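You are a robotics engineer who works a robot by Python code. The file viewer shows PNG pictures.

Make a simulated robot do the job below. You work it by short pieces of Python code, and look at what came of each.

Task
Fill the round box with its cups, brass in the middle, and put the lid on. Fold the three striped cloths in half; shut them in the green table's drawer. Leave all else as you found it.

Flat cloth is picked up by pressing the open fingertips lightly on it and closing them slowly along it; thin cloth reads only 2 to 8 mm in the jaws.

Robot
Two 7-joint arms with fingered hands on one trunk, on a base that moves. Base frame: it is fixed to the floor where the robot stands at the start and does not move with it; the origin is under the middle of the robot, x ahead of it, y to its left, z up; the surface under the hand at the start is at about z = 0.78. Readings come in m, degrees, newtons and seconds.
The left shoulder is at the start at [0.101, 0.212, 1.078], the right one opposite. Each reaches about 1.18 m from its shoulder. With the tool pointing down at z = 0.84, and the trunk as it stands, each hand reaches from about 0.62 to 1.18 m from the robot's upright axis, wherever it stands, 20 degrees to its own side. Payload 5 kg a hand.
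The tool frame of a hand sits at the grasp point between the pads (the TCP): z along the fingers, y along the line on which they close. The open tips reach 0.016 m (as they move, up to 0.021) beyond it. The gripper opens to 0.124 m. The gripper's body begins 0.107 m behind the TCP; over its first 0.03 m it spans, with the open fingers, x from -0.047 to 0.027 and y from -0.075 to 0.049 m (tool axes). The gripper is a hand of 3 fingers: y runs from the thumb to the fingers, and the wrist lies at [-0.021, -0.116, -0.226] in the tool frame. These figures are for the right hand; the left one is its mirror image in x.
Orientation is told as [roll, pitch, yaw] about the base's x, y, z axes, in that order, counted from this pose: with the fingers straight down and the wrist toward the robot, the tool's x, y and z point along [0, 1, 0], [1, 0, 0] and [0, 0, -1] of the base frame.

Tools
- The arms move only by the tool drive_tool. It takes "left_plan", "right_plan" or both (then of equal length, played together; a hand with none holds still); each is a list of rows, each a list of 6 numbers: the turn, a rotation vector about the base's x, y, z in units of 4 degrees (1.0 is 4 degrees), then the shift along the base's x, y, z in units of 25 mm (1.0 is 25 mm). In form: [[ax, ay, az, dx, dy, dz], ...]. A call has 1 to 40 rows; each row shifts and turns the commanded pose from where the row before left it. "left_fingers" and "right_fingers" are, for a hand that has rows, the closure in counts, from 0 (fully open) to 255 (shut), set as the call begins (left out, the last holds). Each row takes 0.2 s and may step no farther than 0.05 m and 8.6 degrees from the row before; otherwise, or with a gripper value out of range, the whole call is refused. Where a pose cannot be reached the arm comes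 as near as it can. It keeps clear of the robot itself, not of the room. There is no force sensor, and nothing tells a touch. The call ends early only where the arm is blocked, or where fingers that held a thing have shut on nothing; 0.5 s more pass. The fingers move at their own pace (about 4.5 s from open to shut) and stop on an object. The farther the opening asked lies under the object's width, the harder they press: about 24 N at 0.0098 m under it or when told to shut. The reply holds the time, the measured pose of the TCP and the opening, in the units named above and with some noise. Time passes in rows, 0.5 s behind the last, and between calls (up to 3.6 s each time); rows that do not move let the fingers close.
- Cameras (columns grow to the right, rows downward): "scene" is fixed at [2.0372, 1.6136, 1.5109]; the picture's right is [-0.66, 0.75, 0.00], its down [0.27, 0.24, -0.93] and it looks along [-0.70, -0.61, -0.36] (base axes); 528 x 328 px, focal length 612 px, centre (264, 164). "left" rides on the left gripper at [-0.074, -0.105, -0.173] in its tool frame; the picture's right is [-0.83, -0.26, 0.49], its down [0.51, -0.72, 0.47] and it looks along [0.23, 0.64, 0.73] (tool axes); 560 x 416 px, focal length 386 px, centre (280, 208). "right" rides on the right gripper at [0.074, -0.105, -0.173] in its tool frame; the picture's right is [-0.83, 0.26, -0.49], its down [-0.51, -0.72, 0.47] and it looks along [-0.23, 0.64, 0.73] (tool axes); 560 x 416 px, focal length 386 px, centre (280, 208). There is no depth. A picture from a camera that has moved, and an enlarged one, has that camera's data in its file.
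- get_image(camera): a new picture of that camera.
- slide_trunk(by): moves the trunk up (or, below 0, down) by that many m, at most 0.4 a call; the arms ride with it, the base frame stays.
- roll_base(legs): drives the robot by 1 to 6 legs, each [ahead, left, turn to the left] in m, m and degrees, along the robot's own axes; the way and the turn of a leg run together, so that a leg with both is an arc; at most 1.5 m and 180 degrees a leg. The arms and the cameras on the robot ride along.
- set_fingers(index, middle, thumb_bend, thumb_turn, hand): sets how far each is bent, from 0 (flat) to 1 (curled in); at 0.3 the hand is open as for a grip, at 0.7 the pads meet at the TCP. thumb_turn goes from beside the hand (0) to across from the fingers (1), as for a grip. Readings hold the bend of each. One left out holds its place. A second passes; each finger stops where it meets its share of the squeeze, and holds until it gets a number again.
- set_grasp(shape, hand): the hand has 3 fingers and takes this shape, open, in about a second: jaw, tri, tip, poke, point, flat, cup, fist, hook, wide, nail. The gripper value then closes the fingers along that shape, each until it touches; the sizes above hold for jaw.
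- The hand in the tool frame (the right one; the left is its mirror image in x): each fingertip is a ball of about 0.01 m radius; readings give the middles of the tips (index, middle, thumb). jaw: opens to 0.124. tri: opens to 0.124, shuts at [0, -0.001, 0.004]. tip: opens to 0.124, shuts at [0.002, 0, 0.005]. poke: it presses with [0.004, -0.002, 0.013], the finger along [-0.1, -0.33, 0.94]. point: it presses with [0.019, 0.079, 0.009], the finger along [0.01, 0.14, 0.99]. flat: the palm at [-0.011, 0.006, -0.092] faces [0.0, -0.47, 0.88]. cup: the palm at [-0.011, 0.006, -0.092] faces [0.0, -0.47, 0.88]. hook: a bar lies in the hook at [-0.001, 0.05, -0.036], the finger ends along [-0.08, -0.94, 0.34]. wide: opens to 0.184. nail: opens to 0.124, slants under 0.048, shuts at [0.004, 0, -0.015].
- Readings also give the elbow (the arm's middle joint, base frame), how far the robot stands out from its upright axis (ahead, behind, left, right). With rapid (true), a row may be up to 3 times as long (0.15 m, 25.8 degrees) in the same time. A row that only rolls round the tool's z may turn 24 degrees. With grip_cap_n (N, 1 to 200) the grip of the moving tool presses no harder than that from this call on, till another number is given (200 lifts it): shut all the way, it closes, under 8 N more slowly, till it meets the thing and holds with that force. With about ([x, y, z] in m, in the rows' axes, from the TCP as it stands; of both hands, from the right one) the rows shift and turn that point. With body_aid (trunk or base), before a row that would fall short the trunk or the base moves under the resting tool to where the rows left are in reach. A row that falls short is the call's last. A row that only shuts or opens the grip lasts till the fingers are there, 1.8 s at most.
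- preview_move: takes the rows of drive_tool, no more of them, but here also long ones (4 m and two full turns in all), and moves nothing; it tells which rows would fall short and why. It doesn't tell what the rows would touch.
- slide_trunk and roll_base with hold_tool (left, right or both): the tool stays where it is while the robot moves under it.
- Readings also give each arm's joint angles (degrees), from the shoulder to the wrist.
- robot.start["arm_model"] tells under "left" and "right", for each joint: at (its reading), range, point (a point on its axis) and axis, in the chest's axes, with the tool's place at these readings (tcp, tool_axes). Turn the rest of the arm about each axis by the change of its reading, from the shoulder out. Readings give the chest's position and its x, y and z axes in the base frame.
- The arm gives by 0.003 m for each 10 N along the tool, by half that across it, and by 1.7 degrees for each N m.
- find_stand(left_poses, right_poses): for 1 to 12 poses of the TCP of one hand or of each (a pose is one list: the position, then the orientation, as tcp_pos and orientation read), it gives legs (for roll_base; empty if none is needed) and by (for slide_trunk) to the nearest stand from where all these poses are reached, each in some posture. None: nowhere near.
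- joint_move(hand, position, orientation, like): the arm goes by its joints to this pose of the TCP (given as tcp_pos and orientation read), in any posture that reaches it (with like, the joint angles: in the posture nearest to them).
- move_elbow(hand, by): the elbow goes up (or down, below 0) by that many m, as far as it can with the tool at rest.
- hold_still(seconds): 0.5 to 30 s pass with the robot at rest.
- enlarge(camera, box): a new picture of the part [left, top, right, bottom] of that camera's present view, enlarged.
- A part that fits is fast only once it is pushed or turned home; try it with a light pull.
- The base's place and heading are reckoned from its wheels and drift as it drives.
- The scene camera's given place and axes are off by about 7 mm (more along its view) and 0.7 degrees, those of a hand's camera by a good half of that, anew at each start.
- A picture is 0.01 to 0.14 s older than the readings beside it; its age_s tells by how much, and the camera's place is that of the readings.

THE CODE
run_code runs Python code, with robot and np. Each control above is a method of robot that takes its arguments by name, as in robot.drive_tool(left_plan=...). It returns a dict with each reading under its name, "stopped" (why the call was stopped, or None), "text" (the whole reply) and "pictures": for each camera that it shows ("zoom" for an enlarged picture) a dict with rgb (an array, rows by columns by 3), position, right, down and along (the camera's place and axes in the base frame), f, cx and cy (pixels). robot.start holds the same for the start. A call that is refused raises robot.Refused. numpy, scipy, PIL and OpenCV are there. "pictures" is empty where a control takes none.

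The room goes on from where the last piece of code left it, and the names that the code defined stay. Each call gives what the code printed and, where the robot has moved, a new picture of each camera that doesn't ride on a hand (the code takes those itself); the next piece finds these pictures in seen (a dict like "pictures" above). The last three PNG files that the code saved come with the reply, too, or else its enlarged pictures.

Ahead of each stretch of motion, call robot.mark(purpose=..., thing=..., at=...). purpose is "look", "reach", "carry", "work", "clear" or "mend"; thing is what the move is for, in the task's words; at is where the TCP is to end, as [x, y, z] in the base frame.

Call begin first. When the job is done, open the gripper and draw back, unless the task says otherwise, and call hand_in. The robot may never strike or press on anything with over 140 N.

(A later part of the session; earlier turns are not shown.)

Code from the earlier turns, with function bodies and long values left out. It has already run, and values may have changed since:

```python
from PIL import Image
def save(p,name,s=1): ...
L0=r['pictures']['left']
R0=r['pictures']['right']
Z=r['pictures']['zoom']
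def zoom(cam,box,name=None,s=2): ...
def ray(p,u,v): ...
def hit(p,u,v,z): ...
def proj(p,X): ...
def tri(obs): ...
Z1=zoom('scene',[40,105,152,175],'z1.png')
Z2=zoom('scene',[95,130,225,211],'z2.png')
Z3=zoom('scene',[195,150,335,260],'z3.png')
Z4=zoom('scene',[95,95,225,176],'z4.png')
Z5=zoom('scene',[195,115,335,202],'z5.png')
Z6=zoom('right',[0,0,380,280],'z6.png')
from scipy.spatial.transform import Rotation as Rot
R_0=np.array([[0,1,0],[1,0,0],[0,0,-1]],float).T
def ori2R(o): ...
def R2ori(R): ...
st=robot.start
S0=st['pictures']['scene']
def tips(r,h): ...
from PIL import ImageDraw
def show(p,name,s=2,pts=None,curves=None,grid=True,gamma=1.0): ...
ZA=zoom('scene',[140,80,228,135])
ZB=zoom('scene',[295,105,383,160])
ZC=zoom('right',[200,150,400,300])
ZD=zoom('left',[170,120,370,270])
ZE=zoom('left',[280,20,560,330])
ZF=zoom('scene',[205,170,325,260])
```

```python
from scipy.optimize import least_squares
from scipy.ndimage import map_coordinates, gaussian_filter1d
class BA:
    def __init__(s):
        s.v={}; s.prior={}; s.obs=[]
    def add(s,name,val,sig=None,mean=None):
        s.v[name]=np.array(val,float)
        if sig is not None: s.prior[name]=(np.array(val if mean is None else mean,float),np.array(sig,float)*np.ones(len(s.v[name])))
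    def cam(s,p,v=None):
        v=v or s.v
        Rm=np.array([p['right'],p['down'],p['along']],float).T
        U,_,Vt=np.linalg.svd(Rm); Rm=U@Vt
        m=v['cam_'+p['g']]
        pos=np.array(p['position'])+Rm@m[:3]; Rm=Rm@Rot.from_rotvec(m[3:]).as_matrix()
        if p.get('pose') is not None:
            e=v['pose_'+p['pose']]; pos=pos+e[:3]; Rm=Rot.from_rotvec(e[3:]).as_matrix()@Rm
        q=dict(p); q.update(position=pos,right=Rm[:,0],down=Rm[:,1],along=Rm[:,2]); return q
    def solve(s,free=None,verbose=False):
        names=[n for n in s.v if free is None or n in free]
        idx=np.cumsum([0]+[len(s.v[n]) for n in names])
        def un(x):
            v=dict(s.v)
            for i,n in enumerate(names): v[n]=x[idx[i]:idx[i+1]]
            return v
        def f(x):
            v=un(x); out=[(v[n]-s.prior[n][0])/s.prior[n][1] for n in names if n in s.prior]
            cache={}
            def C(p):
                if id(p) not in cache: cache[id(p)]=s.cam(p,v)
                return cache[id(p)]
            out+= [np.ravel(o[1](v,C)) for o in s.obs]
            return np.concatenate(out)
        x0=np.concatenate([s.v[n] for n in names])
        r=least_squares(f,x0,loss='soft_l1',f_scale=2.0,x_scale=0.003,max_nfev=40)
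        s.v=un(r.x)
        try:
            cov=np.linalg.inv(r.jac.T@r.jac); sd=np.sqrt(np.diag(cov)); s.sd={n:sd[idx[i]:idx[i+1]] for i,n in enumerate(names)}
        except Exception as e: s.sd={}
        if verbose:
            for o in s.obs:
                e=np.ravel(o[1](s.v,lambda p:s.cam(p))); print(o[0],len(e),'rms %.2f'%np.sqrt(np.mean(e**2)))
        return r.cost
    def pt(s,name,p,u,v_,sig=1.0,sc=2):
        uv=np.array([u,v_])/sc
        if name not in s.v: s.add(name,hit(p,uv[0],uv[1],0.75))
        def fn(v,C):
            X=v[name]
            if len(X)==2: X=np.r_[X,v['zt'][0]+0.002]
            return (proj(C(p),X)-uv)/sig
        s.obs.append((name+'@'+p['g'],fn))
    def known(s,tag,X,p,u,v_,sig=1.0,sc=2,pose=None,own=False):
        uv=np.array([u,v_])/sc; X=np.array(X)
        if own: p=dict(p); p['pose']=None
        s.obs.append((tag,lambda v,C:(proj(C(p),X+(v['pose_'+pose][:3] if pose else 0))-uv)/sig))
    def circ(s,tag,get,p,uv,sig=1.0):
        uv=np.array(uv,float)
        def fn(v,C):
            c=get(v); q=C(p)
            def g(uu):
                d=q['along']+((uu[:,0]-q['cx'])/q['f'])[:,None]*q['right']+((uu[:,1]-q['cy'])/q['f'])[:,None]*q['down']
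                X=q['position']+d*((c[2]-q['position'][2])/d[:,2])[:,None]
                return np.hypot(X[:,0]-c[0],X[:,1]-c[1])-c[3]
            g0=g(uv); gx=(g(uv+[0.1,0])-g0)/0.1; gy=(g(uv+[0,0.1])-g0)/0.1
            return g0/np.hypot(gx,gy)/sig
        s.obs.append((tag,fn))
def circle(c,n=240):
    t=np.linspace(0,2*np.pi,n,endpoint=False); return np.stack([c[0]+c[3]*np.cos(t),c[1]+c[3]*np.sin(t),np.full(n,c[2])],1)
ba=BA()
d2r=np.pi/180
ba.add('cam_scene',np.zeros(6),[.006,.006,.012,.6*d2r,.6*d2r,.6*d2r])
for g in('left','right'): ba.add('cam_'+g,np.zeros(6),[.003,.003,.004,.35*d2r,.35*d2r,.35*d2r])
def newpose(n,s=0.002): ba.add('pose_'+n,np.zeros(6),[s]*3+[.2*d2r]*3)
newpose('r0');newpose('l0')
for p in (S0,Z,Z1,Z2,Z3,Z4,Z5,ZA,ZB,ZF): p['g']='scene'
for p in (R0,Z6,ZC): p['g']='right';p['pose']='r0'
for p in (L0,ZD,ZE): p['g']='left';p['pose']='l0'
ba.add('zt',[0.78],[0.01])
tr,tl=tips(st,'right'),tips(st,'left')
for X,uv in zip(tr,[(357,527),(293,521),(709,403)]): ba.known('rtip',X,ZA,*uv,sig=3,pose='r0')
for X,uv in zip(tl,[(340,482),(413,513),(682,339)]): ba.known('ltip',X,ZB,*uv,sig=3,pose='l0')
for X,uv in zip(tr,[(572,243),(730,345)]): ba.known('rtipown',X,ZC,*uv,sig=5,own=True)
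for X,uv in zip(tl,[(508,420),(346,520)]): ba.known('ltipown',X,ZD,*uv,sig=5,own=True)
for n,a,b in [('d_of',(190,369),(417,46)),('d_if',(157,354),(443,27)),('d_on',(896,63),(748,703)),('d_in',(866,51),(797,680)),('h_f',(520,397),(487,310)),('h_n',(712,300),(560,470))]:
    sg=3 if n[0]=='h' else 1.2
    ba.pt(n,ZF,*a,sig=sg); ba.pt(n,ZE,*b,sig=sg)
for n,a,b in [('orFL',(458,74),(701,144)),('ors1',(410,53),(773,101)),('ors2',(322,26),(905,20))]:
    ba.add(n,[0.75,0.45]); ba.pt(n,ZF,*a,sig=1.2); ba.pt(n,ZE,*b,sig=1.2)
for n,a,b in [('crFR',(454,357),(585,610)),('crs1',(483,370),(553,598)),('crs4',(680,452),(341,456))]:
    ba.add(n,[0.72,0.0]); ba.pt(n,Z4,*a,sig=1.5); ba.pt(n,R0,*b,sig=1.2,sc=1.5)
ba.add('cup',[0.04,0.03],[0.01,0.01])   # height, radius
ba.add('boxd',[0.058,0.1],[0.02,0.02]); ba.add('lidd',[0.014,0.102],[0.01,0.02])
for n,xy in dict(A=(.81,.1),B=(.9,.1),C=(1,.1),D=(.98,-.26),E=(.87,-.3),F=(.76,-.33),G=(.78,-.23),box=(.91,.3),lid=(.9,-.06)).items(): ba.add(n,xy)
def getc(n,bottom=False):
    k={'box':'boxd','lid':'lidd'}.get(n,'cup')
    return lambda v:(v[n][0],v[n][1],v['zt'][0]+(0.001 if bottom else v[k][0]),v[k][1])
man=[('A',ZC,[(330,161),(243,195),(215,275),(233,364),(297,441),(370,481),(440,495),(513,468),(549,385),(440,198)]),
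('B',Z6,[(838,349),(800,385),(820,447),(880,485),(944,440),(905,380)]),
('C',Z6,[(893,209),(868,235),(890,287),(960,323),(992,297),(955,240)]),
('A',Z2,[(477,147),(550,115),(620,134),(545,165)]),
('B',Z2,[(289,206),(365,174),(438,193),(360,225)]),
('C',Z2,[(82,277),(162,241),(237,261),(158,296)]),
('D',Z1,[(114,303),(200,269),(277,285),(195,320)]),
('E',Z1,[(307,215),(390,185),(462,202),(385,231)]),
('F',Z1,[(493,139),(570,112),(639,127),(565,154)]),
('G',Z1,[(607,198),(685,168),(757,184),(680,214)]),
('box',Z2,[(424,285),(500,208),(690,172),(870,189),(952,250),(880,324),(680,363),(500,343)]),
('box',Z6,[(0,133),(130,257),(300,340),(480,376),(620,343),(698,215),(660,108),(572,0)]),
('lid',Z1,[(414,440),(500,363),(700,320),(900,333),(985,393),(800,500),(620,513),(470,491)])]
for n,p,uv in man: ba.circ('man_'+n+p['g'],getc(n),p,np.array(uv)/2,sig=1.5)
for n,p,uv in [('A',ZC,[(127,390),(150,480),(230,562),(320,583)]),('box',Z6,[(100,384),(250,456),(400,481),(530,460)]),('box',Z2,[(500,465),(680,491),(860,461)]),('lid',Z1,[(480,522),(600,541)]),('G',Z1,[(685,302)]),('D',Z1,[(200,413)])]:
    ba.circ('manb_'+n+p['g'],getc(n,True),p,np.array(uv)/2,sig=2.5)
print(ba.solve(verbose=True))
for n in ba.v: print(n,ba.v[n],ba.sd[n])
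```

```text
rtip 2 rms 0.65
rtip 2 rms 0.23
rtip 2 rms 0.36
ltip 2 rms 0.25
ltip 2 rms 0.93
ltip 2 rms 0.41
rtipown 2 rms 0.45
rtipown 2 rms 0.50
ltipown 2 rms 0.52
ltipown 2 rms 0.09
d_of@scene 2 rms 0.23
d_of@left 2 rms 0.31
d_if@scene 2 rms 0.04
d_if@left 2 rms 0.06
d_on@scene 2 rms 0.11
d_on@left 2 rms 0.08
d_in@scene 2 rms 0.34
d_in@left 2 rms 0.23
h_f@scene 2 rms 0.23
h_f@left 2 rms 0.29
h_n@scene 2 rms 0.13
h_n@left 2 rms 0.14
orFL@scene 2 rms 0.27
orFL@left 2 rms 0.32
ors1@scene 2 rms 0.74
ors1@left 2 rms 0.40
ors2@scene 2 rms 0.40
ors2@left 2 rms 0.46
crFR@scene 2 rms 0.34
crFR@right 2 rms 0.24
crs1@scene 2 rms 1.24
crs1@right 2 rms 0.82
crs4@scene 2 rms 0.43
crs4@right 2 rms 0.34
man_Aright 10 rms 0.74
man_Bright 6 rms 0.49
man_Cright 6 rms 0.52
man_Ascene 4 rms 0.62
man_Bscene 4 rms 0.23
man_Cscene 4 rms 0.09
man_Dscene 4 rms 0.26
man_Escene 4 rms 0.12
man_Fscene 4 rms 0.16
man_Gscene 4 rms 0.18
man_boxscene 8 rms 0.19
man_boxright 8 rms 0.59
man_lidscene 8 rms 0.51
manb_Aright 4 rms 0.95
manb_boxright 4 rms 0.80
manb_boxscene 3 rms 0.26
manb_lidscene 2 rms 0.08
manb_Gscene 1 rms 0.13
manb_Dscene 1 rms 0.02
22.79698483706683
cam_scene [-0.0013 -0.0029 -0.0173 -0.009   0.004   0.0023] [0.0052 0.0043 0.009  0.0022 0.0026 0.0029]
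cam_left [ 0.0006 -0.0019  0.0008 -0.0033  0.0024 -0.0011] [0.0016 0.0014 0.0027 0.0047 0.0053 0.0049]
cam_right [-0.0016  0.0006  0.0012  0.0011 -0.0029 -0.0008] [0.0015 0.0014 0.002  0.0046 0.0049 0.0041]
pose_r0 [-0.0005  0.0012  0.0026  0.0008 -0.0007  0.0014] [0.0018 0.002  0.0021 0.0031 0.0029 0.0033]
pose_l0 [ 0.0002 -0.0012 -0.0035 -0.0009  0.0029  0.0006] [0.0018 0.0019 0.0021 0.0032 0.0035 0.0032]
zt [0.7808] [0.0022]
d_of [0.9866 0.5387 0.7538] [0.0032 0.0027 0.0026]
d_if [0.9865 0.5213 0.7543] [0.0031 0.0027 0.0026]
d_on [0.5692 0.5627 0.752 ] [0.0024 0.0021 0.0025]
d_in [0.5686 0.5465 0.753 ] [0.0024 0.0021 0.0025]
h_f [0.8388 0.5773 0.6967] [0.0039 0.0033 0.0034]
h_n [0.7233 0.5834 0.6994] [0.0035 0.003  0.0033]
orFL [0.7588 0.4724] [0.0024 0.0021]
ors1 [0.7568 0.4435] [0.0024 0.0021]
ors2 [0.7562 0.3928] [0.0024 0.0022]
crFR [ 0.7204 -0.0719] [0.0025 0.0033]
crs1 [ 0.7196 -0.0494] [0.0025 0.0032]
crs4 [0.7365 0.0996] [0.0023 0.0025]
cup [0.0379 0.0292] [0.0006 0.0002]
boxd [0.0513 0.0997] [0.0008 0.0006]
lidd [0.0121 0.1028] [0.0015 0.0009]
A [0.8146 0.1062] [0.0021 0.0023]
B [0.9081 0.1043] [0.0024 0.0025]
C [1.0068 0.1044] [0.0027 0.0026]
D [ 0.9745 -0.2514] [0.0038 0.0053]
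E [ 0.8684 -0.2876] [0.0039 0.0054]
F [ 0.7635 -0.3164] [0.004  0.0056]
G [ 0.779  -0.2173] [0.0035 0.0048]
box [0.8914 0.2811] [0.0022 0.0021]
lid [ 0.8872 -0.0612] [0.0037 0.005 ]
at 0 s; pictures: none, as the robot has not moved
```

```python
from scipy.spatial.transform import Slerp
last=dict(st)
cmd={h:[np.array(st[h+'_tcp_pos'],float),ori2R([0,0,0])] for h in('left','right')}
def yawR(psi,pitch=0,roll=0): return ori2R([roll,pitch,psi])
def dense(p0,R0_,wps):
    """wps: list of (pos,R or None,blend radius,speed) -> dense positions, rotations, speed limit"""
    P=[np.array(p0,float)]+[np.array(w[0],float) for w in wps]
    Rs=[R0_]
    for w in wps: Rs.append(Rs[-1] if w[1] is None else w[1])
    n=len(wps); U=np.linspace(0,n,n*200+1)
    L=[max(np.linalg.norm(P[i+1]-P[i]),1e-6) for i in range(n)]
    sl=Slerp(np.arange(n+1),Rot.from_matrix(np.array(Rs)))
    pos=np.array([np.interp(U,np.arange(n+1),[p[k] for p in P]) for k in range(3)]).T
    for i in range(1,n):
        b=wps[i-1][2]
        if b<=0: continue
        a0=min(b/L[i-1],0.5 if i>1 else 0.9); a1=min(b/L[i],0.5 if i<n-1 else 0.9)
        m=(U>=i-a0)&(U<=i+a1)
        t=np.where(U[m]<i,(U[m]-(i-a0))/a0*0.5,0.5+(U[m]-i)/a1*0.5)[:,None]
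        A=P[i]+(P[i-1]-P[i])*a0; B=P[i]+(P[i+1]-P[i])*a1
        pos[m]=(1-t)**2*A+2*t*(1-t)*P[i]+t**2*B
    sp=np.array([wps[min(int(u),n-1)][3] for u in U])
    return U,pos,sl,sp
def timing(ds,sp,acc=0.45):
    v=sp.copy(); v[0]=v[-1]=0.015
    for i in range(1,len(v)): v[i]=min(v[i],np.sqrt(v[i-1]**2+2*acc*ds[i-1]))
    for i in range(len(v)-2,-1,-1): v[i]=min(v[i],np.sqrt(v[i+1]**2+2*acc*ds[i]))
    return np.r_[0,np.cumsum(ds/(0.5*(v[1:]+v[:-1]))+1e-9)]
def mkplan(ws,minrows=1):
    D={h:dense(cmd[h][0],cmd[h][1],w) for h,w in ws.items()}
    U=list(D.values())[0][0]; ds=np.zeros(len(U)-1); sp=np.full(len(U),9.)
    for h,(U_,pos,sl,s_) in D.items():
        r=sl(U); da=(r[1:]*r[:-1].inv()).magnitude()
        ds=np.maximum(ds,np.maximum(np.linalg.norm(np.diff(pos,axis=0),axis=1),da*0.345)); sp=np.minimum(sp,s_)
    T=timing(ds,sp); N=max(minrows,int(np.ceil(T[-1]/0.2)))
    u=np.interp(np.linspace(0,T[-1],N+1),T,U); out={}; end={}
    for h,(U_,pos,sl,s_) in D.items():
        p=np.array([np.interp(u,U,pos[:,k]) for k in range(3)]).T; r=sl(np.clip(u,0,U[-1]))
        out[h]=np.hstack([(r[1:]*r[:-1].inv()).as_rotvec(degrees=True)/4,np.diff(p,axis=0)/0.025]); end[h]=[p[-1],r[-1].as_matrix()]
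    return out,end
def cnt(w): return int(round(np.clip(255*(1-w/0.124),0,255)))
def brief(r,hs=('left','right')):
    for h in hs: print(h,'pos',r[h+'_tcp_pos'],'ori',r[h+'_orientation'],'open',r[h+'_opening'],'err',np.round((np.array(r[h+'_tcp_pos'])-cmd[h][0])*1000,1),'q',r[h+'_joint angles'])
    print('t',r['clock'],'stopped',r['stopped'])
def sync(r,hs):
    for h in hs: cmd[h]=[np.array(r[h+'_tcp_pos'],float),ori2R(r[h+'_orientation'])]
def go(ws,fingers=None,minrows=1,pre=0,post=0,quiet=False,**kw):
    global last
    out,end=mkplan(ws,minrows)
    a={h+'_plan':([[0.]*6]*pre+o.tolist()+[[0.]*6]*post) for h,o in out.items()}
    for h,c in (fingers or {}).items(): a[h+'_fingers']=int(c)
    r=robot.drive_tool(**a,**kw); last=r
    for h in end: cmd[h]=end[h]
    if not quiet or r['stopped']: brief(r,list(ws))
    if r['stopped']: print(r['text']); sync(r,list(ws))
    return r
def grip(fingers,n=1,**kw):
    global last
    a={}
    for h,c in fingers.items(): a[h+'_plan']=[[0.]*6]*n; a[h+'_fingers']=int(c)
    r=robot.drive_tool(**a,**kw); last=r; brief(r,list(fingers))
    for h in fingers: print(' tips',r[h+'_fingertips'])
    return r
def prev(ws):
    rows={}
    for h,w in ws.items():
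        p,R=cmd[h]; L=[]
        for x in w:
            R2=R if x[1] is None else x[1]
            L.append(np.r_[Rot.from_matrix(R2@R.T).as_rotvec(degrees=True)/4,(np.array(x[0])-p)/0.025].tolist()); p,R=np.array(x[0]),R2
        rows[h+'_plan']=L
    r=robot.preview_move(**rows); print(r['text']); return r
bx=ba.v['box']
def e(a): return np.array([np.cos(a*d2r),np.sin(a*d2r)])
w=[(np.r_[ba.v['A']+0.029*e(45),0.86],yawR(45))]
for th,ps in [(225,45),(165,30),(285,60),(105,85),(-15,5),(45,45)]:
    w.append((np.r_[bx+0.037*e(th),0.815],yawR(ps)))
r=prev({'right':w}); print(r.keys())
w=[(np.r_[ba.v[n]+0.029*e(ps),0.815],yawR(ps)) for n,ps in [('C',45),('D',20),('E',20),('F',20),('G',20)]]
r=prev({'right':w})
```

```text
right hand would fall short: row 4, 5, 6 (row 4: joint 7 at its end (1 is at the shoulder); short by 0.014 m and 7.0 degrees; another posture of the arm reaches the last pose; with body_aid the robot looks for a place from which the rows are in reach)
right fingertips at the last pose, as now bent (base frame): [[0.962, 0.364, 0.811], [0.98, 0.346, 0.81], [0.866, 0.257, 0.814]]
dict_keys(['stopped', 'text', 'right hand would fall short', 'right fingertips at the last pose, as now bent (base frame)', 'pictures'])
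right hand would fall short: row 1, 2 (row 1: joint 7 at its end (1 is at the shoulder); short by 0.038 m and 5.0 degrees; another posture of the arm reaches the last pose; with body_aid the robot looks for a place from which the rows are in reach)
right fingertips at the last pose, as now bent (base frame): [[0.87, -0.175, 0.811], [0.879, -0.198, 0.81], [0.738, -0.231, 0.814]]
at 0 s; pictures: scene
```

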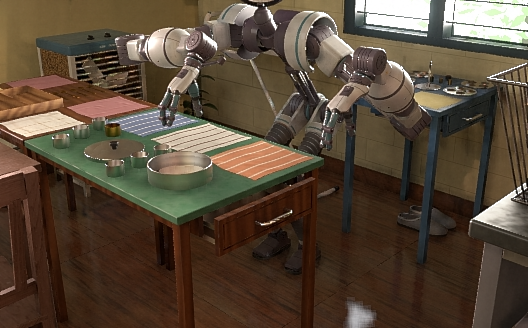

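```python
AM=st['arm_model']
def chest(r): return np.array(r['chest position']),np.array(r['chest axes']).T
def fk(h,q,ch,full=False):
    m=AM[h]; R=np.eye(3); t=np.zeros(3); pts=[];axs=[]
    for i in range(7):
        a=np.array(m['axis'][i]); a/=np.linalg.norm(a); p=np.array(m['point'][i])
        pts.append(R@p+t); axs.append(R@a)
        Ri=Rot.from_rotvec(a*(q[i]-m['at'][i])*d2r).as_matrix()
        t=R@(p-Ri@p)+t; R=R@Ri
    c,C=ch
    P=c+C@(R@np.array(m['tcp'])+t); Rt=C@R@np.array(m['tool_axes']).T
    if full: return P,Rt,c+np.array(pts)@C.T,np.array(axs)@C.T
    return P,Rt
def ik(h,P,R,q0,ch,it=150,center=0.3):
    rg=np.array(AM[h]['range']); q=np.array(q0,float); mid=rg.mean(1); half=(rg[:,1]-rg[:,0])/2
    for k in range(it):
        p,Rt,pts,axs=fk(h,q,ch,True)
        err=np.r_[P-p,0.3*Rot.from_matrix(R@Rt.T).as_rotvec()]
        J=np.vstack([np.cross(axs,p-pts).T,0.3*axs.T])
        s_=(q-mid)/half; g=-center*s_**5*0.3
        act=np.ones(7)
        for _ in range(2):
            Ja=J*act; Jp=Ja.T@np.linalg.inv(Ja@Ja.T+1e-4*np.eye(6))
            dq=Jp@err+((np.eye(7)-Jp@Ja)@(g*act))*(k<it-15)
            bad=((q<=rg[:,0]+1e-6)&(dq<0))|((q>=rg[:,1]-1e-6)&(dq>0))
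            if not bad.any(): break
            act[bad]=0
        dq=dq/d2r; dq*=min(1,8/max(np.abs(dq).max(),1e-9)); q=np.clip(q+dq,rg[:,0],rg[:,1])
    p,Rt,pts,axs=fk(h,q,ch,True)
    return q,np.linalg.norm(P-p),Rot.from_matrix(R@Rt.T).magnitude()/d2r,pts[3]
ch0=chest(st)
print(fk('right',st['right_joint angles'],ch0)[0],fk('left',st['left_joint angles'],ch0)[0])
for h,locs in (('right',dict(A=(.83,.12),C=(1.02,.12),D=(1.0,-.24),G=(.8,-.21),box=(.89,.28),boxfar=(.93,.30))),('left',dict(A=(.83,.1),C=(1.02,.1),box=(.89,.28)))):
  for n,xy in locs.items():
    for ps in ((-45,-15,15,45,75,105) if h=='right' else (-120,-90,-60,-30,0,30)):
        q,ep,ea,el=ik(h,np.r_[xy,0.815],yawR(ps),st[h+'_joint angles'],ch0,it=60)
        print(h,n,ps,np.round(q),'%.3f %.1f'%(ep,ea),np.round(el,2))
```

```text
[0.7079 0.0989 0.8919] [0.5449 0.6304 0.8999]
right A -45 [ 135.    5. -106.   81. -111.   95.  -59.] 0.000 0.0 [ 0.58 -0.22  1.14]
right A -15 [ 131.   13. -100.   90. -123.   84.  -84.] 0.000 0.0 [ 0.57 -0.29  1.11]
right A 15 [ 126.   20.  -94.   93. -124.   68. -114.] 0.000 0.0 [ 0.56 -0.34  1.07]
right A 45 [ 125.   23.  -92.   90. -107.   53. -153.] 0.000 0.0 [ 0.55 -0.37  1.06]
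right A 75 [ 144.   24. -118.   92.  -88.   30. -172.] 0.045 17.1 [ 0.54 -0.37  1.19]
right A 105 [ 151.    2. -147.   69. -164.  -51. -102.] 0.009 6.2 [ 0.55 -0.21  1.25]
right C -45 [ 126.  -14. -100.   24. -119.   83.  -93.] 0.000 0.0 [ 0.56 -0.06  1.07]
right C -15 [ 127.   -1.  -97.   47. -119.   70. -110.] 0.000 0.0 [ 0.58 -0.17  1.08]
right C 15 [ 125.    5.  -93.   51. -111.   56. -142.] 0.000 0.0 [ 0.58 -0.22  1.07]
right C 45 [ 126.   10.  -95.   54.  -95.   47. -172.] 0.018 7.5 [ 0.58 -0.26  1.07]
right C 75 [ 143.   12. -127.   71.  -84.   20. -172.] 0.049 28.0 [ 0.56 -0.28  1.19]
right C 105 [ 132.   -5. -147.   22. -164.  -70. -100.] 0.040 13.8 [ 0.58 -0.15  1.1 ]
right D -45 [ 128.   29.  -97.   68. -124.   81.  -92.] 0.000 0.0 [ 0.53 -0.42  1.08]
right D -15 [ 125.   36.  -92.   73. -122.   66. -121.] 0.000 0.0 [ 0.51 -0.47  1.06]
right D 15 [ 123.   39.  -88.   69. -104.   53. -160.] 0.000 0.0 [ 0.5  -0.48  1.05]
right D 45 [ 143.   41. -122.   78.  -88.   32. -172.] 0.038 19.0 [ 0.47 -0.5   1.17]
right D 75 [ 123.   12. -147.    2. -164.  -86.  -91.] 0.013 11.2 [ 0.57 -0.3   1.02]
right D 105 [ 116.    6. -147.    2. -164. -105. -108.] 0.163 18.7 [ 0.57 -0.24  0.96]
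right G -45 [ 130.   44.  -99.  107. -124.   95.  -71.] 0.000 0.0 [ 0.47 -0.52  1.1 ]
right G -15 [ 122.   51.  -89.  111. -130.   80. -102.] 0.000 0.0 [ 0.43 -0.56  1.05]
right G 15 [ 119.   56.  -85.  109. -119.   62. -136.] 0.000 0.0 [ 0.4  -0.59  1.04]
right G 45 [ 146.   54. -121.  104.  -89.   36. -172.] 0.004 3.9 [ 0.4  -0.58  1.16]
right G 75 [ 162.   43. -147.  111. -100.   13. -172.] 0.053 21.4 [ 0.42 -0.52  1.26]
right G 105 [ 158.   41. -147.  113. -117.    4. -172.] 0.101 37.0 [ 0.43 -0.51  1.25]
right box -45 [ 128.  -20. -101.   39. -115.   93.  -75.] 0.000 0.0 [ 0.54 -0.01  1.08]
right box -15 [ 129.   -9. -100.   58. -120.   79.  -92.] 0.000 0.0 [ 0.57 -0.1   1.09]
right box 15 [ 127.   -2.  -96.   65. -119.   64. -119.] 0.000 0.0 [ 0.58 -0.16  1.08]
right box 45 [ 125.    1.  -93.   62. -102.   52. -159.] 0.000 0.0 [ 0.58 -0.19  1.06]
right box 75 [ 138.    7. -113.   70.  -86.   33. -172.] 0.068 20.6 [ 0.57 -0.24  1.16]
right box 105 [ 152.    2. -135.   83.  -93.    5. -171.] 0.063 38.3 [ 0.54 -0.21  1.26]
right boxfar -45 [ 125.  -23.  -93.   31. -126.   91.  -81.] 0.019 2.5 [0.53 0.01 1.06]
right boxfar -15 [ 127.  -16.  -99.   43. -119.   76. -100.] 0.000 0.0 [ 0.55 -0.05  1.08]
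right boxfar 15 [ 126.   -8.  -96.   52. -116.   61. -127.] 0.000 0.0 [ 0.57 -0.11  1.07]
right boxfar 45 [ 124.   -5.  -90.   48.  -99.   52. -169.] 0.000 0.0 [ 0.57 -0.13  1.06]
right boxfar 75 [ 132.    5. -105.   64.  -95.   37. -172.] 0.073 23.9 [ 0.58 -0.22  1.12]
right boxfar 105 [ 144.    3. -126.   77.  -92.   11. -172.] 0.060 39.9 [ 0.56 -0.21  1.2 ]
left A -120 [109.  27. -60.  67. 104. -98. -80.] 0.000 0.0 [0.53 0.4  0.96]
left A -90 [100.  31. -50.  80.  91. -86. -50.] 0.000 0.0 [0.49 0.44 0.91]
left A -60 [ 94.  34. -45.  92.  73. -78. -17.] 0.000 0.0 [0.46 0.46 0.88]
left A -30 [ 92.  35. -46. 101.  53. -80.  18.] 0.000 0.0 [0.45 0.46 0.87]
left A 0 [ 95.  33. -52. 104.  37. -91.  51.] 0.000 0.0 [0.47 0.45 0.88]
left A 30 [ 100.   29.  -59.  102.   30. -108.   79.] 0.000 0.0 [0.5  0.42 0.9 ]
left C -120 [ 121.    3.  -47.   11.   79. -103. -110.] 0.057 4.5 [0.58 0.21 1.06]
left C -90 [120.   4. -41.  13.  78. -89. -85.] 0.015 1.0 [0.58 0.22 1.05]
left C -60 [109.  14. -42.  44.  71. -77. -44.] 0.000 0.0 [0.56 0.31 0.96]
left C -30 [104.  18. -44.  60.  52. -72.  -4.] 0.000 0.0 [0.54 0.34 0.92]
left C 0 [103.  17. -47.  66.  33. -78.  32.] 0.000 0.0 [0.54 0.33 0.91]
left C 30 [105.  13. -50.  63.  20. -91.  60.] 0.000 0.0 [0.55 0.29 0.92]
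left box -120 [ 114.   29.  -60.   44.  102. -108. -102.] 0.000 0.0 [0.53 0.42 1.  ]
left box -90 [104.  36. -47.  60.  95. -94. -70.] 0.000 0.0 [0.48 0.47 0.95]
left box -60 [ 96.  40. -39.  75.  81. -81. -38.] 0.000 0.0 [0.44 0.5  0.91]
left box -30 [ 91.  42. -37.  87.  62. -76.  -3.] 0.000 0.0 [0.42 0.51 0.88]
left box 0 [ 90.  41. -40.  94.  43. -82.  32.] 0.000 0.0 [0.42 0.51 0.88]
left box 30 [ 94.  38. -46.  94.  30. -97.  62.] 0.000 0.0 [0.44 0.49 0.89]
at 0 s; pictures: none, as the robot has not moved
```

```python
def cupTCP(c,psi,side,z):
    # side=+1: thumb inside, fingers outside beyond the cup; side=-1: fingers inside, thumb outside
    off=0.0282 if side>0 else -0.0268
    return np.r_[np.array(c[:2])+off*e(psi)+0.003*e(psi+90),z]
T=cupTCP(ba.v['A'],-30,1,0.855)
robot.mark(purpose='reach',thing='steel cup',at=[T[0],T[1],0.812])
r=go({'right':[(np.r_[T[:2]-[0.01,0],0.885],yawR(-30),0.03,0.08),(T,None,0,0.05)]},{'right':cnt(0.028)},minrows=15)
print(r['right_fingertips'],r['chest position'])
newpose('r1')
def hz(cam,box,pose):
    p=zoom(cam,box) if box else robot.get_image(camera=cam)['pictures'][cam]
    p['g']=cam
    if cam!='scene': p['pose']=pose
    return p
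def szoom(X,w=88):
    u,v=proj(ba.cam(S0),X); h=w*328/528
    u=np.clip(u,w/2,528-w/2); v=np.clip(v,h/2,328-h/2)
    return hz('scene',[int(u-w/2),int(v-h/2),int(u-w/2)+int(w),int(v-h/2)+int(round(h))],None)
def allc(names='ABCDEFG',extra=('box','lid')): return [circle(getc(n)(ba.v)) for n in list(names)+list(extra)]
R1=hz('right',None,'r1'); show(ba.cam(R1),'a.png',curves=allc(),pts=tips(r,'right'))
S1=szoom(T+[0,0,0.01]); show(ba.cam(S1),'b.png',curves=allc(),pts=tips(r,'right'),gamma=0.75)
r1=r
```

```text
right pos [0.8409, 0.0948, 0.8551] ori [-0.2, 0.3, -30.4] open 0.0276 err [0.3 0.1 0.1] q [126.4, 12.4, -89.1, 86.5, -126.1, 99.4, -78.9]
t 3.4 stopped None
[[0.0077, 0.0239, 0.0046], [-0.0158, 0.024, 0.0043], [-0.0003, -0.0252, 0.0043]] [0.0852, -0.0001, 1.089]
at 3 s; pictures: scene, a.png, b.png
```

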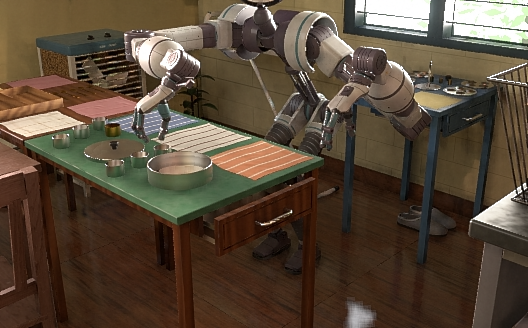

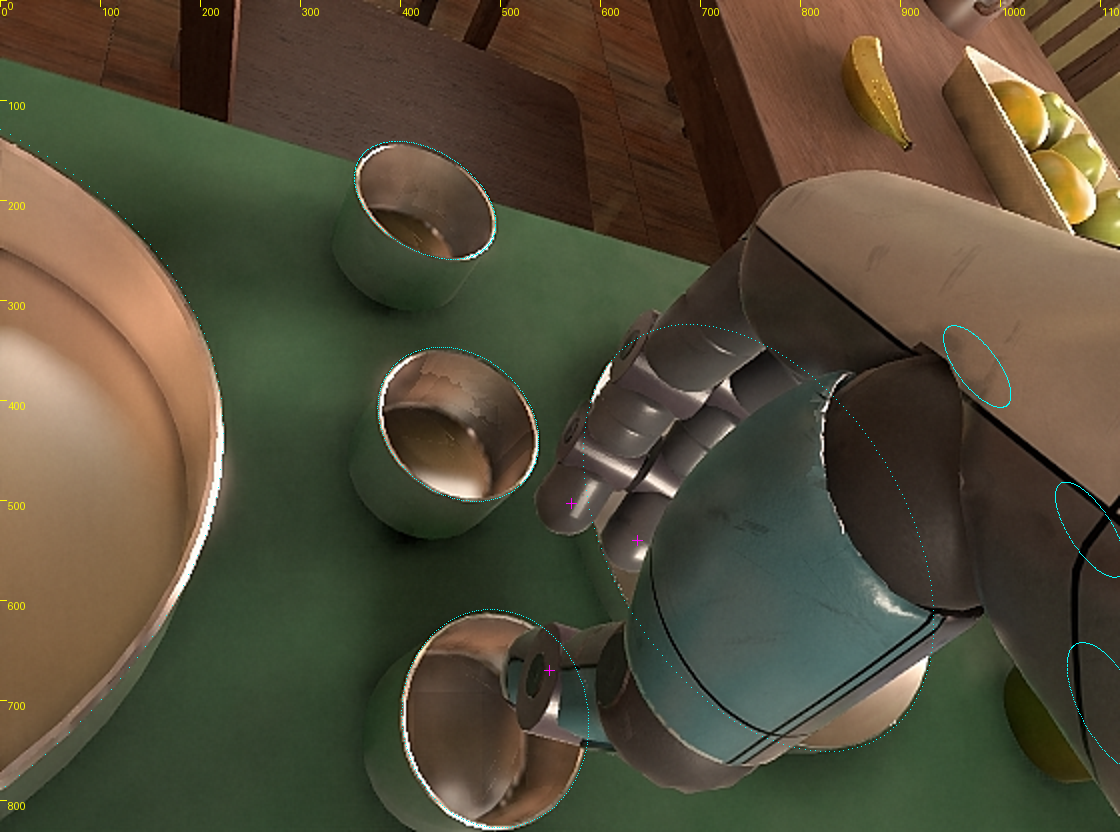

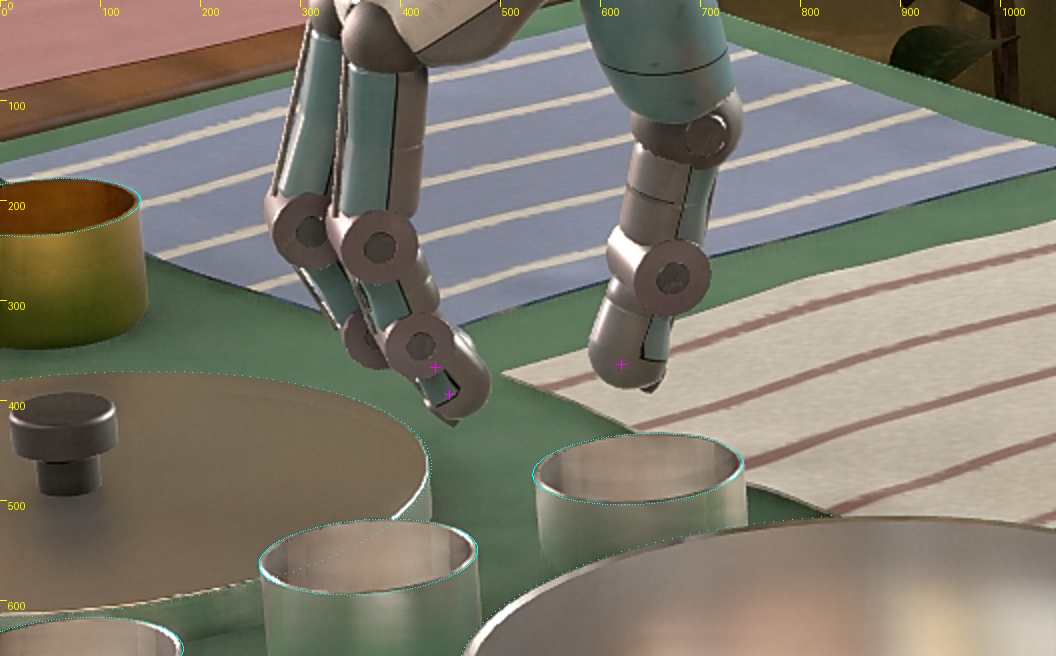

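```python
def edges(p,c,rng=5,n=72,mode='green',thr=None,arc=None):
    q=ba.cam(p); a=np.asarray(p['rgb']).astype(float)
    X=circle(c,n); uv=proj(q,X); t=np.roll(uv,-1,0)-np.roll(uv,1,0); nn=np.stack([t[:,1],-t[:,0]],1); nn/=np.linalg.norm(nn,axis=1)[:,None]
    if np.mean(np.sum(nn*(uv-uv.mean(0)),1))<0: nn=-nn
    s_=np.arange(-rng-2,rng+2.01,0.25); out=[]
    G=(a[...,1]-a[...,0])/(a[...,1]+a[...,0]+20); Lm=a.mean(2)
    for i in range(n):
        if arc is not None and not arc(i*360/n): continue
        P=uv[i]+s_[:,None]*nn[i]
        if P.min()<1 or P[:,0].max()>a.shape[1]-1 or P[:,1].max()>a.shape[0]-1: continue
        g=map_coordinates(G,[P[:,1]-.5,P[:,0]-.5],order=1); l=map_coordinates(Lm,[P[:,1]-.5,P[:,0]-.5],order=1)
        if mode=='green':
            if g[-4:].mean()<0.03 or g[:12].min()>0.0: continue
            d=-gaussian_filter1d(a[...,0][0,0]*0+map_coordinates(a[...,0],[P[:,1]-.5,P[:,0]-.5],order=1),2,order=1)*4
        elif mode=='ridge': d=-gaussian_filter1d(l,3,order=2)*16
        else: d=np.abs(gaussian_filter1d(l,2,order=1))*4
        k=8+np.argmax(d[8:-8])
        if d[k]>(thr or 8) and 8<k<len(d)-9: out.append(P[k])
    return np.array(out).reshape(-1,2)
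def mark2d(name,uv,s=2,col=(255,255,0)):
    im=Image.open(name); d=ImageDraw.Draw(im)
    for q in np.array(uv).reshape(-1,2)*s: d.ellipse([q[0]-1.5,q[1]-1.5,q[0]+1.5,q[1]+1.5],fill=col)
    im.save(name)
ba.obs=[o for o in ba.obs if not (o[0].startswith('man_') and o[0].endswith('right'))]
E1=[]
for p,ns in ((R1,['A','B','C','box']),(Z6,['A','B','C','box']),(S1,['A','B','lid','G'])):
    for n in ns:
        uv=edges(p,getc(n)(ba.v),rng=4)
        if len(uv)>5:
            ba.circ('auto_'+n+p['g'],getc(n),p,uv,sig=0.5*np.sqrt(len(uv)/6)); 
            if p is R1: E1.append(uv)
for X,uv in zip(tips(r1,'right')[[0,2]],[(456,384),(622,353)]): ba.known('rtip1',X,S1,*uv,sig=2.5,pose='r1')
ba.known('rtipown1',tips(r1,'right')[0],R1,567,503,sig=2,own=True)
print(ba.solve())
for n in ba.v:
    if n[0] not in 'dho' and n[:2]!='cr': print(n,ba.v[n],ba.sd[n])
show(ba.cam(R1),'a.png',curves=allc()); mark2d('a.png',np.vstack(E1))
```

```text
89.91675933386892
cam_scene [-0.0018 -0.0015 -0.0206 -0.0089  0.0041  0.0028] [0.005  0.0032 0.0078 0.0015 0.0025 0.0021]
cam_left [ 0.0006 -0.0018  0.0006 -0.003   0.0024 -0.0013] [0.0016 0.0014 0.0027 0.0046 0.0053 0.0048]
cam_right [-0.0008  0.0018  0.0031  0.0053 -0.0049  0.0001] [0.001  0.0011 0.0014 0.0036 0.0038 0.0034]
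pose_r0 [-0.0006  0.0006  0.0008  0.0007 -0.0019  0.0014] [0.0014 0.0015 0.0015 0.0028 0.0027 0.0025]
pose_l0 [ 0.0004 -0.0009 -0.0046 -0.0008  0.0026  0.0007] [0.0018 0.0018 0.0019 0.0031 0.0034 0.0032]
zt [0.7796] [0.0017]
cup [0.0379 0.029 ] [0.0005 0.0001]
boxd [0.051  0.0992] [0.0007 0.0005]
lidd [0.0122 0.1028] [0.0014 0.0006]
A [0.8148 0.1055] [0.0015 0.0016]
B [0.9089 0.1035] [0.0016 0.0016]
C [1.0081 0.1035] [0.0019 0.0017]
D [ 0.975  -0.2532] [0.0028 0.004 ]
E [ 0.8687 -0.2893] [0.003  0.0041]
F [ 0.7636 -0.3182] [0.0031 0.0043]
G [ 0.7792 -0.2187] [0.0026 0.0037]
box [0.8915 0.28  ] [0.0016 0.0016]
lid [ 0.888  -0.0626] [0.003  0.0043]
pose_r1 [-0.0002  0.0002  0.0022  0.0028  0.0001  0.001 ] [0.0015 0.0015 0.0015 0.0029 0.0028 0.0026]
at 3 s; pictures: a.png
```

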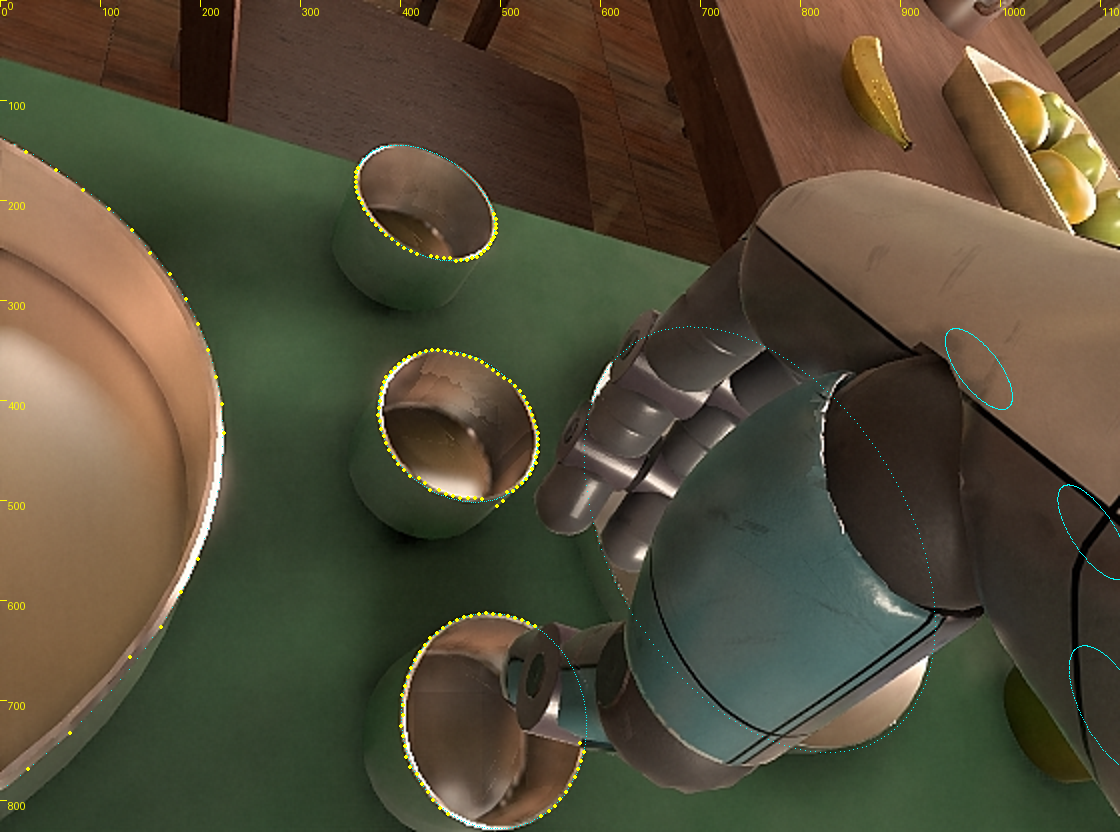

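```python
T=cupTCP(ba.v['A'],-38,1,0.810)
r=go({'right':[(T+[0,0,0.025],yawR(-38),0.01,0.08),(T,None,0,0.05)]},{'right':cnt(0.018)})
r=grip({'right':255},grip_cap_n=15)
R2=hz('right',[140,200,420,408],'r1'); show(ba.cam(R2),'a.png',curves=allc(),pts=tips(r,'right'))
S2=szoom(T+[0,0,0.01]); show(ba.cam(S2),'b.png',curves=allc(),pts=tips(r,'right'),gamma=0.75)
```

```text
right pos [0.8392, 0.0901, 0.8098] ori [-0.1, 0.4, -38.5] open 0.0184 err [ 0.3 -0.4 -0.2] q [123.4, 11.0, -90.6, 84.4, -127.4, 101.7, -71.2]
t 5.0 stopped None
right pos [0.8391, 0.0901, 0.81] ori [0.0, 0.4, -38.5] open 0.0 err [ 0.2 -0.4  0. ] q [123.4, 11.0, -90.7, 84.5, -127.4, 101.7, -71.1]
t 6.5 stopped None
 tips [[0.0074, 0.006, 0.0043], [-0.0159, 0.0085, 0.0042], [-0.0001, -0.0098, 0.0032]]
at 6 s; pictures: scene, a.png, b.png
```

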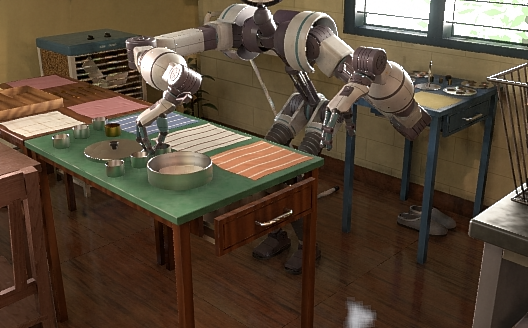

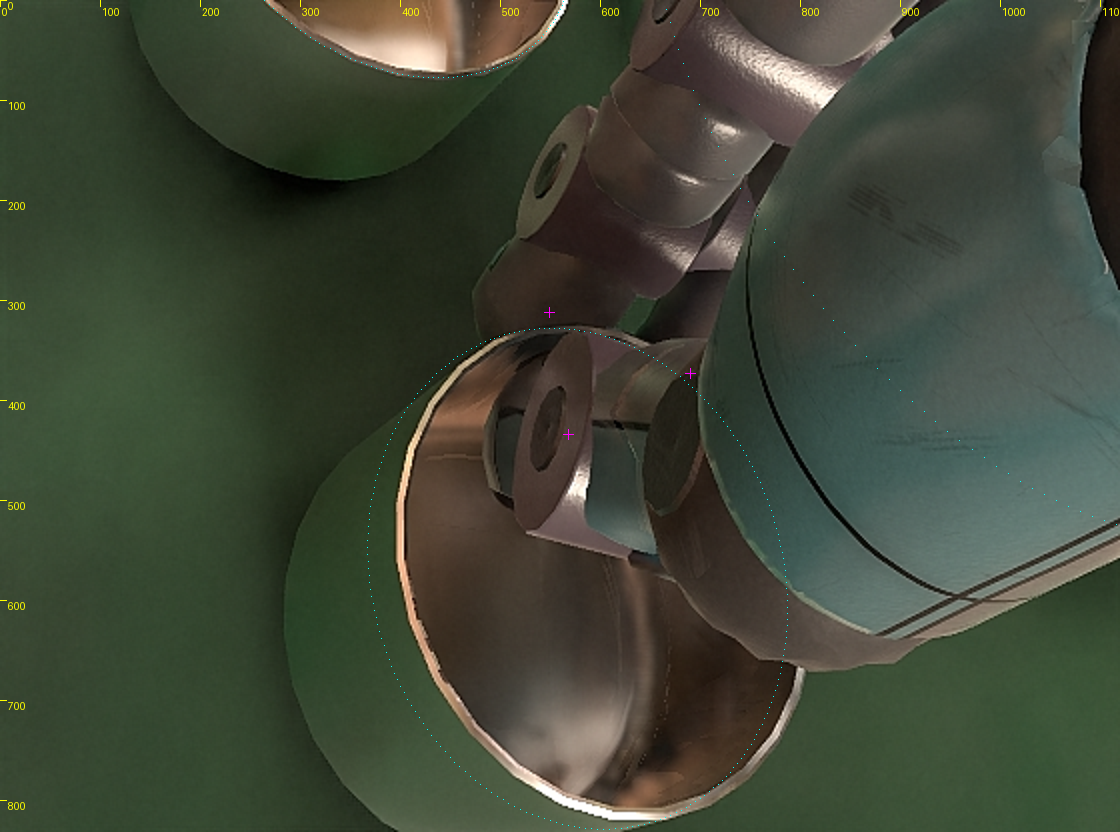

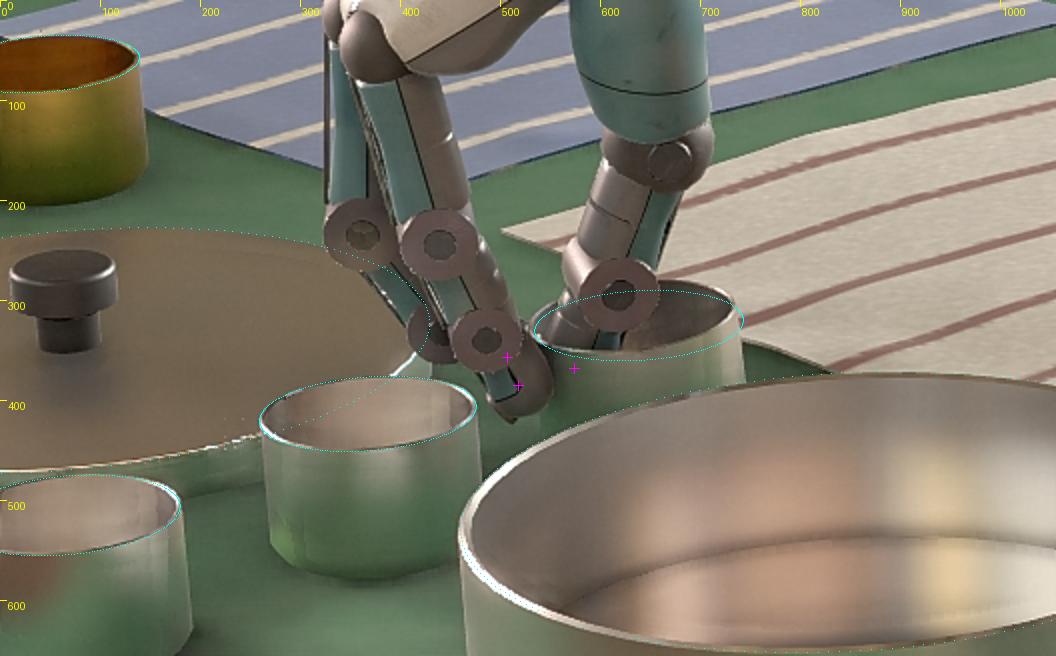

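```python
RR=0.0645
def slot(th,rr=None): return ba.v['box']+(RR if rr is None else rr)*e(th)
T2=np.r_[slot(120)+0.0282*e(-38)+0.006*e(52),0.876]
robot.mark(purpose='carry',thing='steel cup',at=[T2[0],T2[1],0.813])
r=go({'right':[(np.r_[T[:2],0.885],None,0.035,0.15),(T2+[0,0,0.006],None,0.02,0.2),(T2,None,0,0.08)]})
print(r['right_fingertips'])
newpose('r3')
R3=hz('right',None,'r3'); show(ba.cam(R3),'a.png',curves=allc('BC'))
R3z=hz('right',[140,200,420,408],'r3'); show(ba.cam(R3z),'c.png',curves=allc('BC'))
S3=szoom(np.r_[ba.v['box'],0.84],100); show(ba.cam(S3),'b.png',curves=allc('BC'),pts=tips(r,'right'),gamma=0.75)
r3=r
```

```text
right pos [0.884, 0.3173, 0.8787] ori [-0.2, 0.4, -38.5] open 0.0 err [-1.2 -5.9  2.7] q [128.8, -23.4, -90.0, 35.8, -124.5, 95.7, -84.5]
t 9.1 stopped None
[[0.0106, 0.0064, 0.0053], [-0.0159, 0.0085, 0.0042], [-0.0001, -0.0098, 0.0032]]
at 9 s; pictures: scene, a.png, c.png, b.png
```

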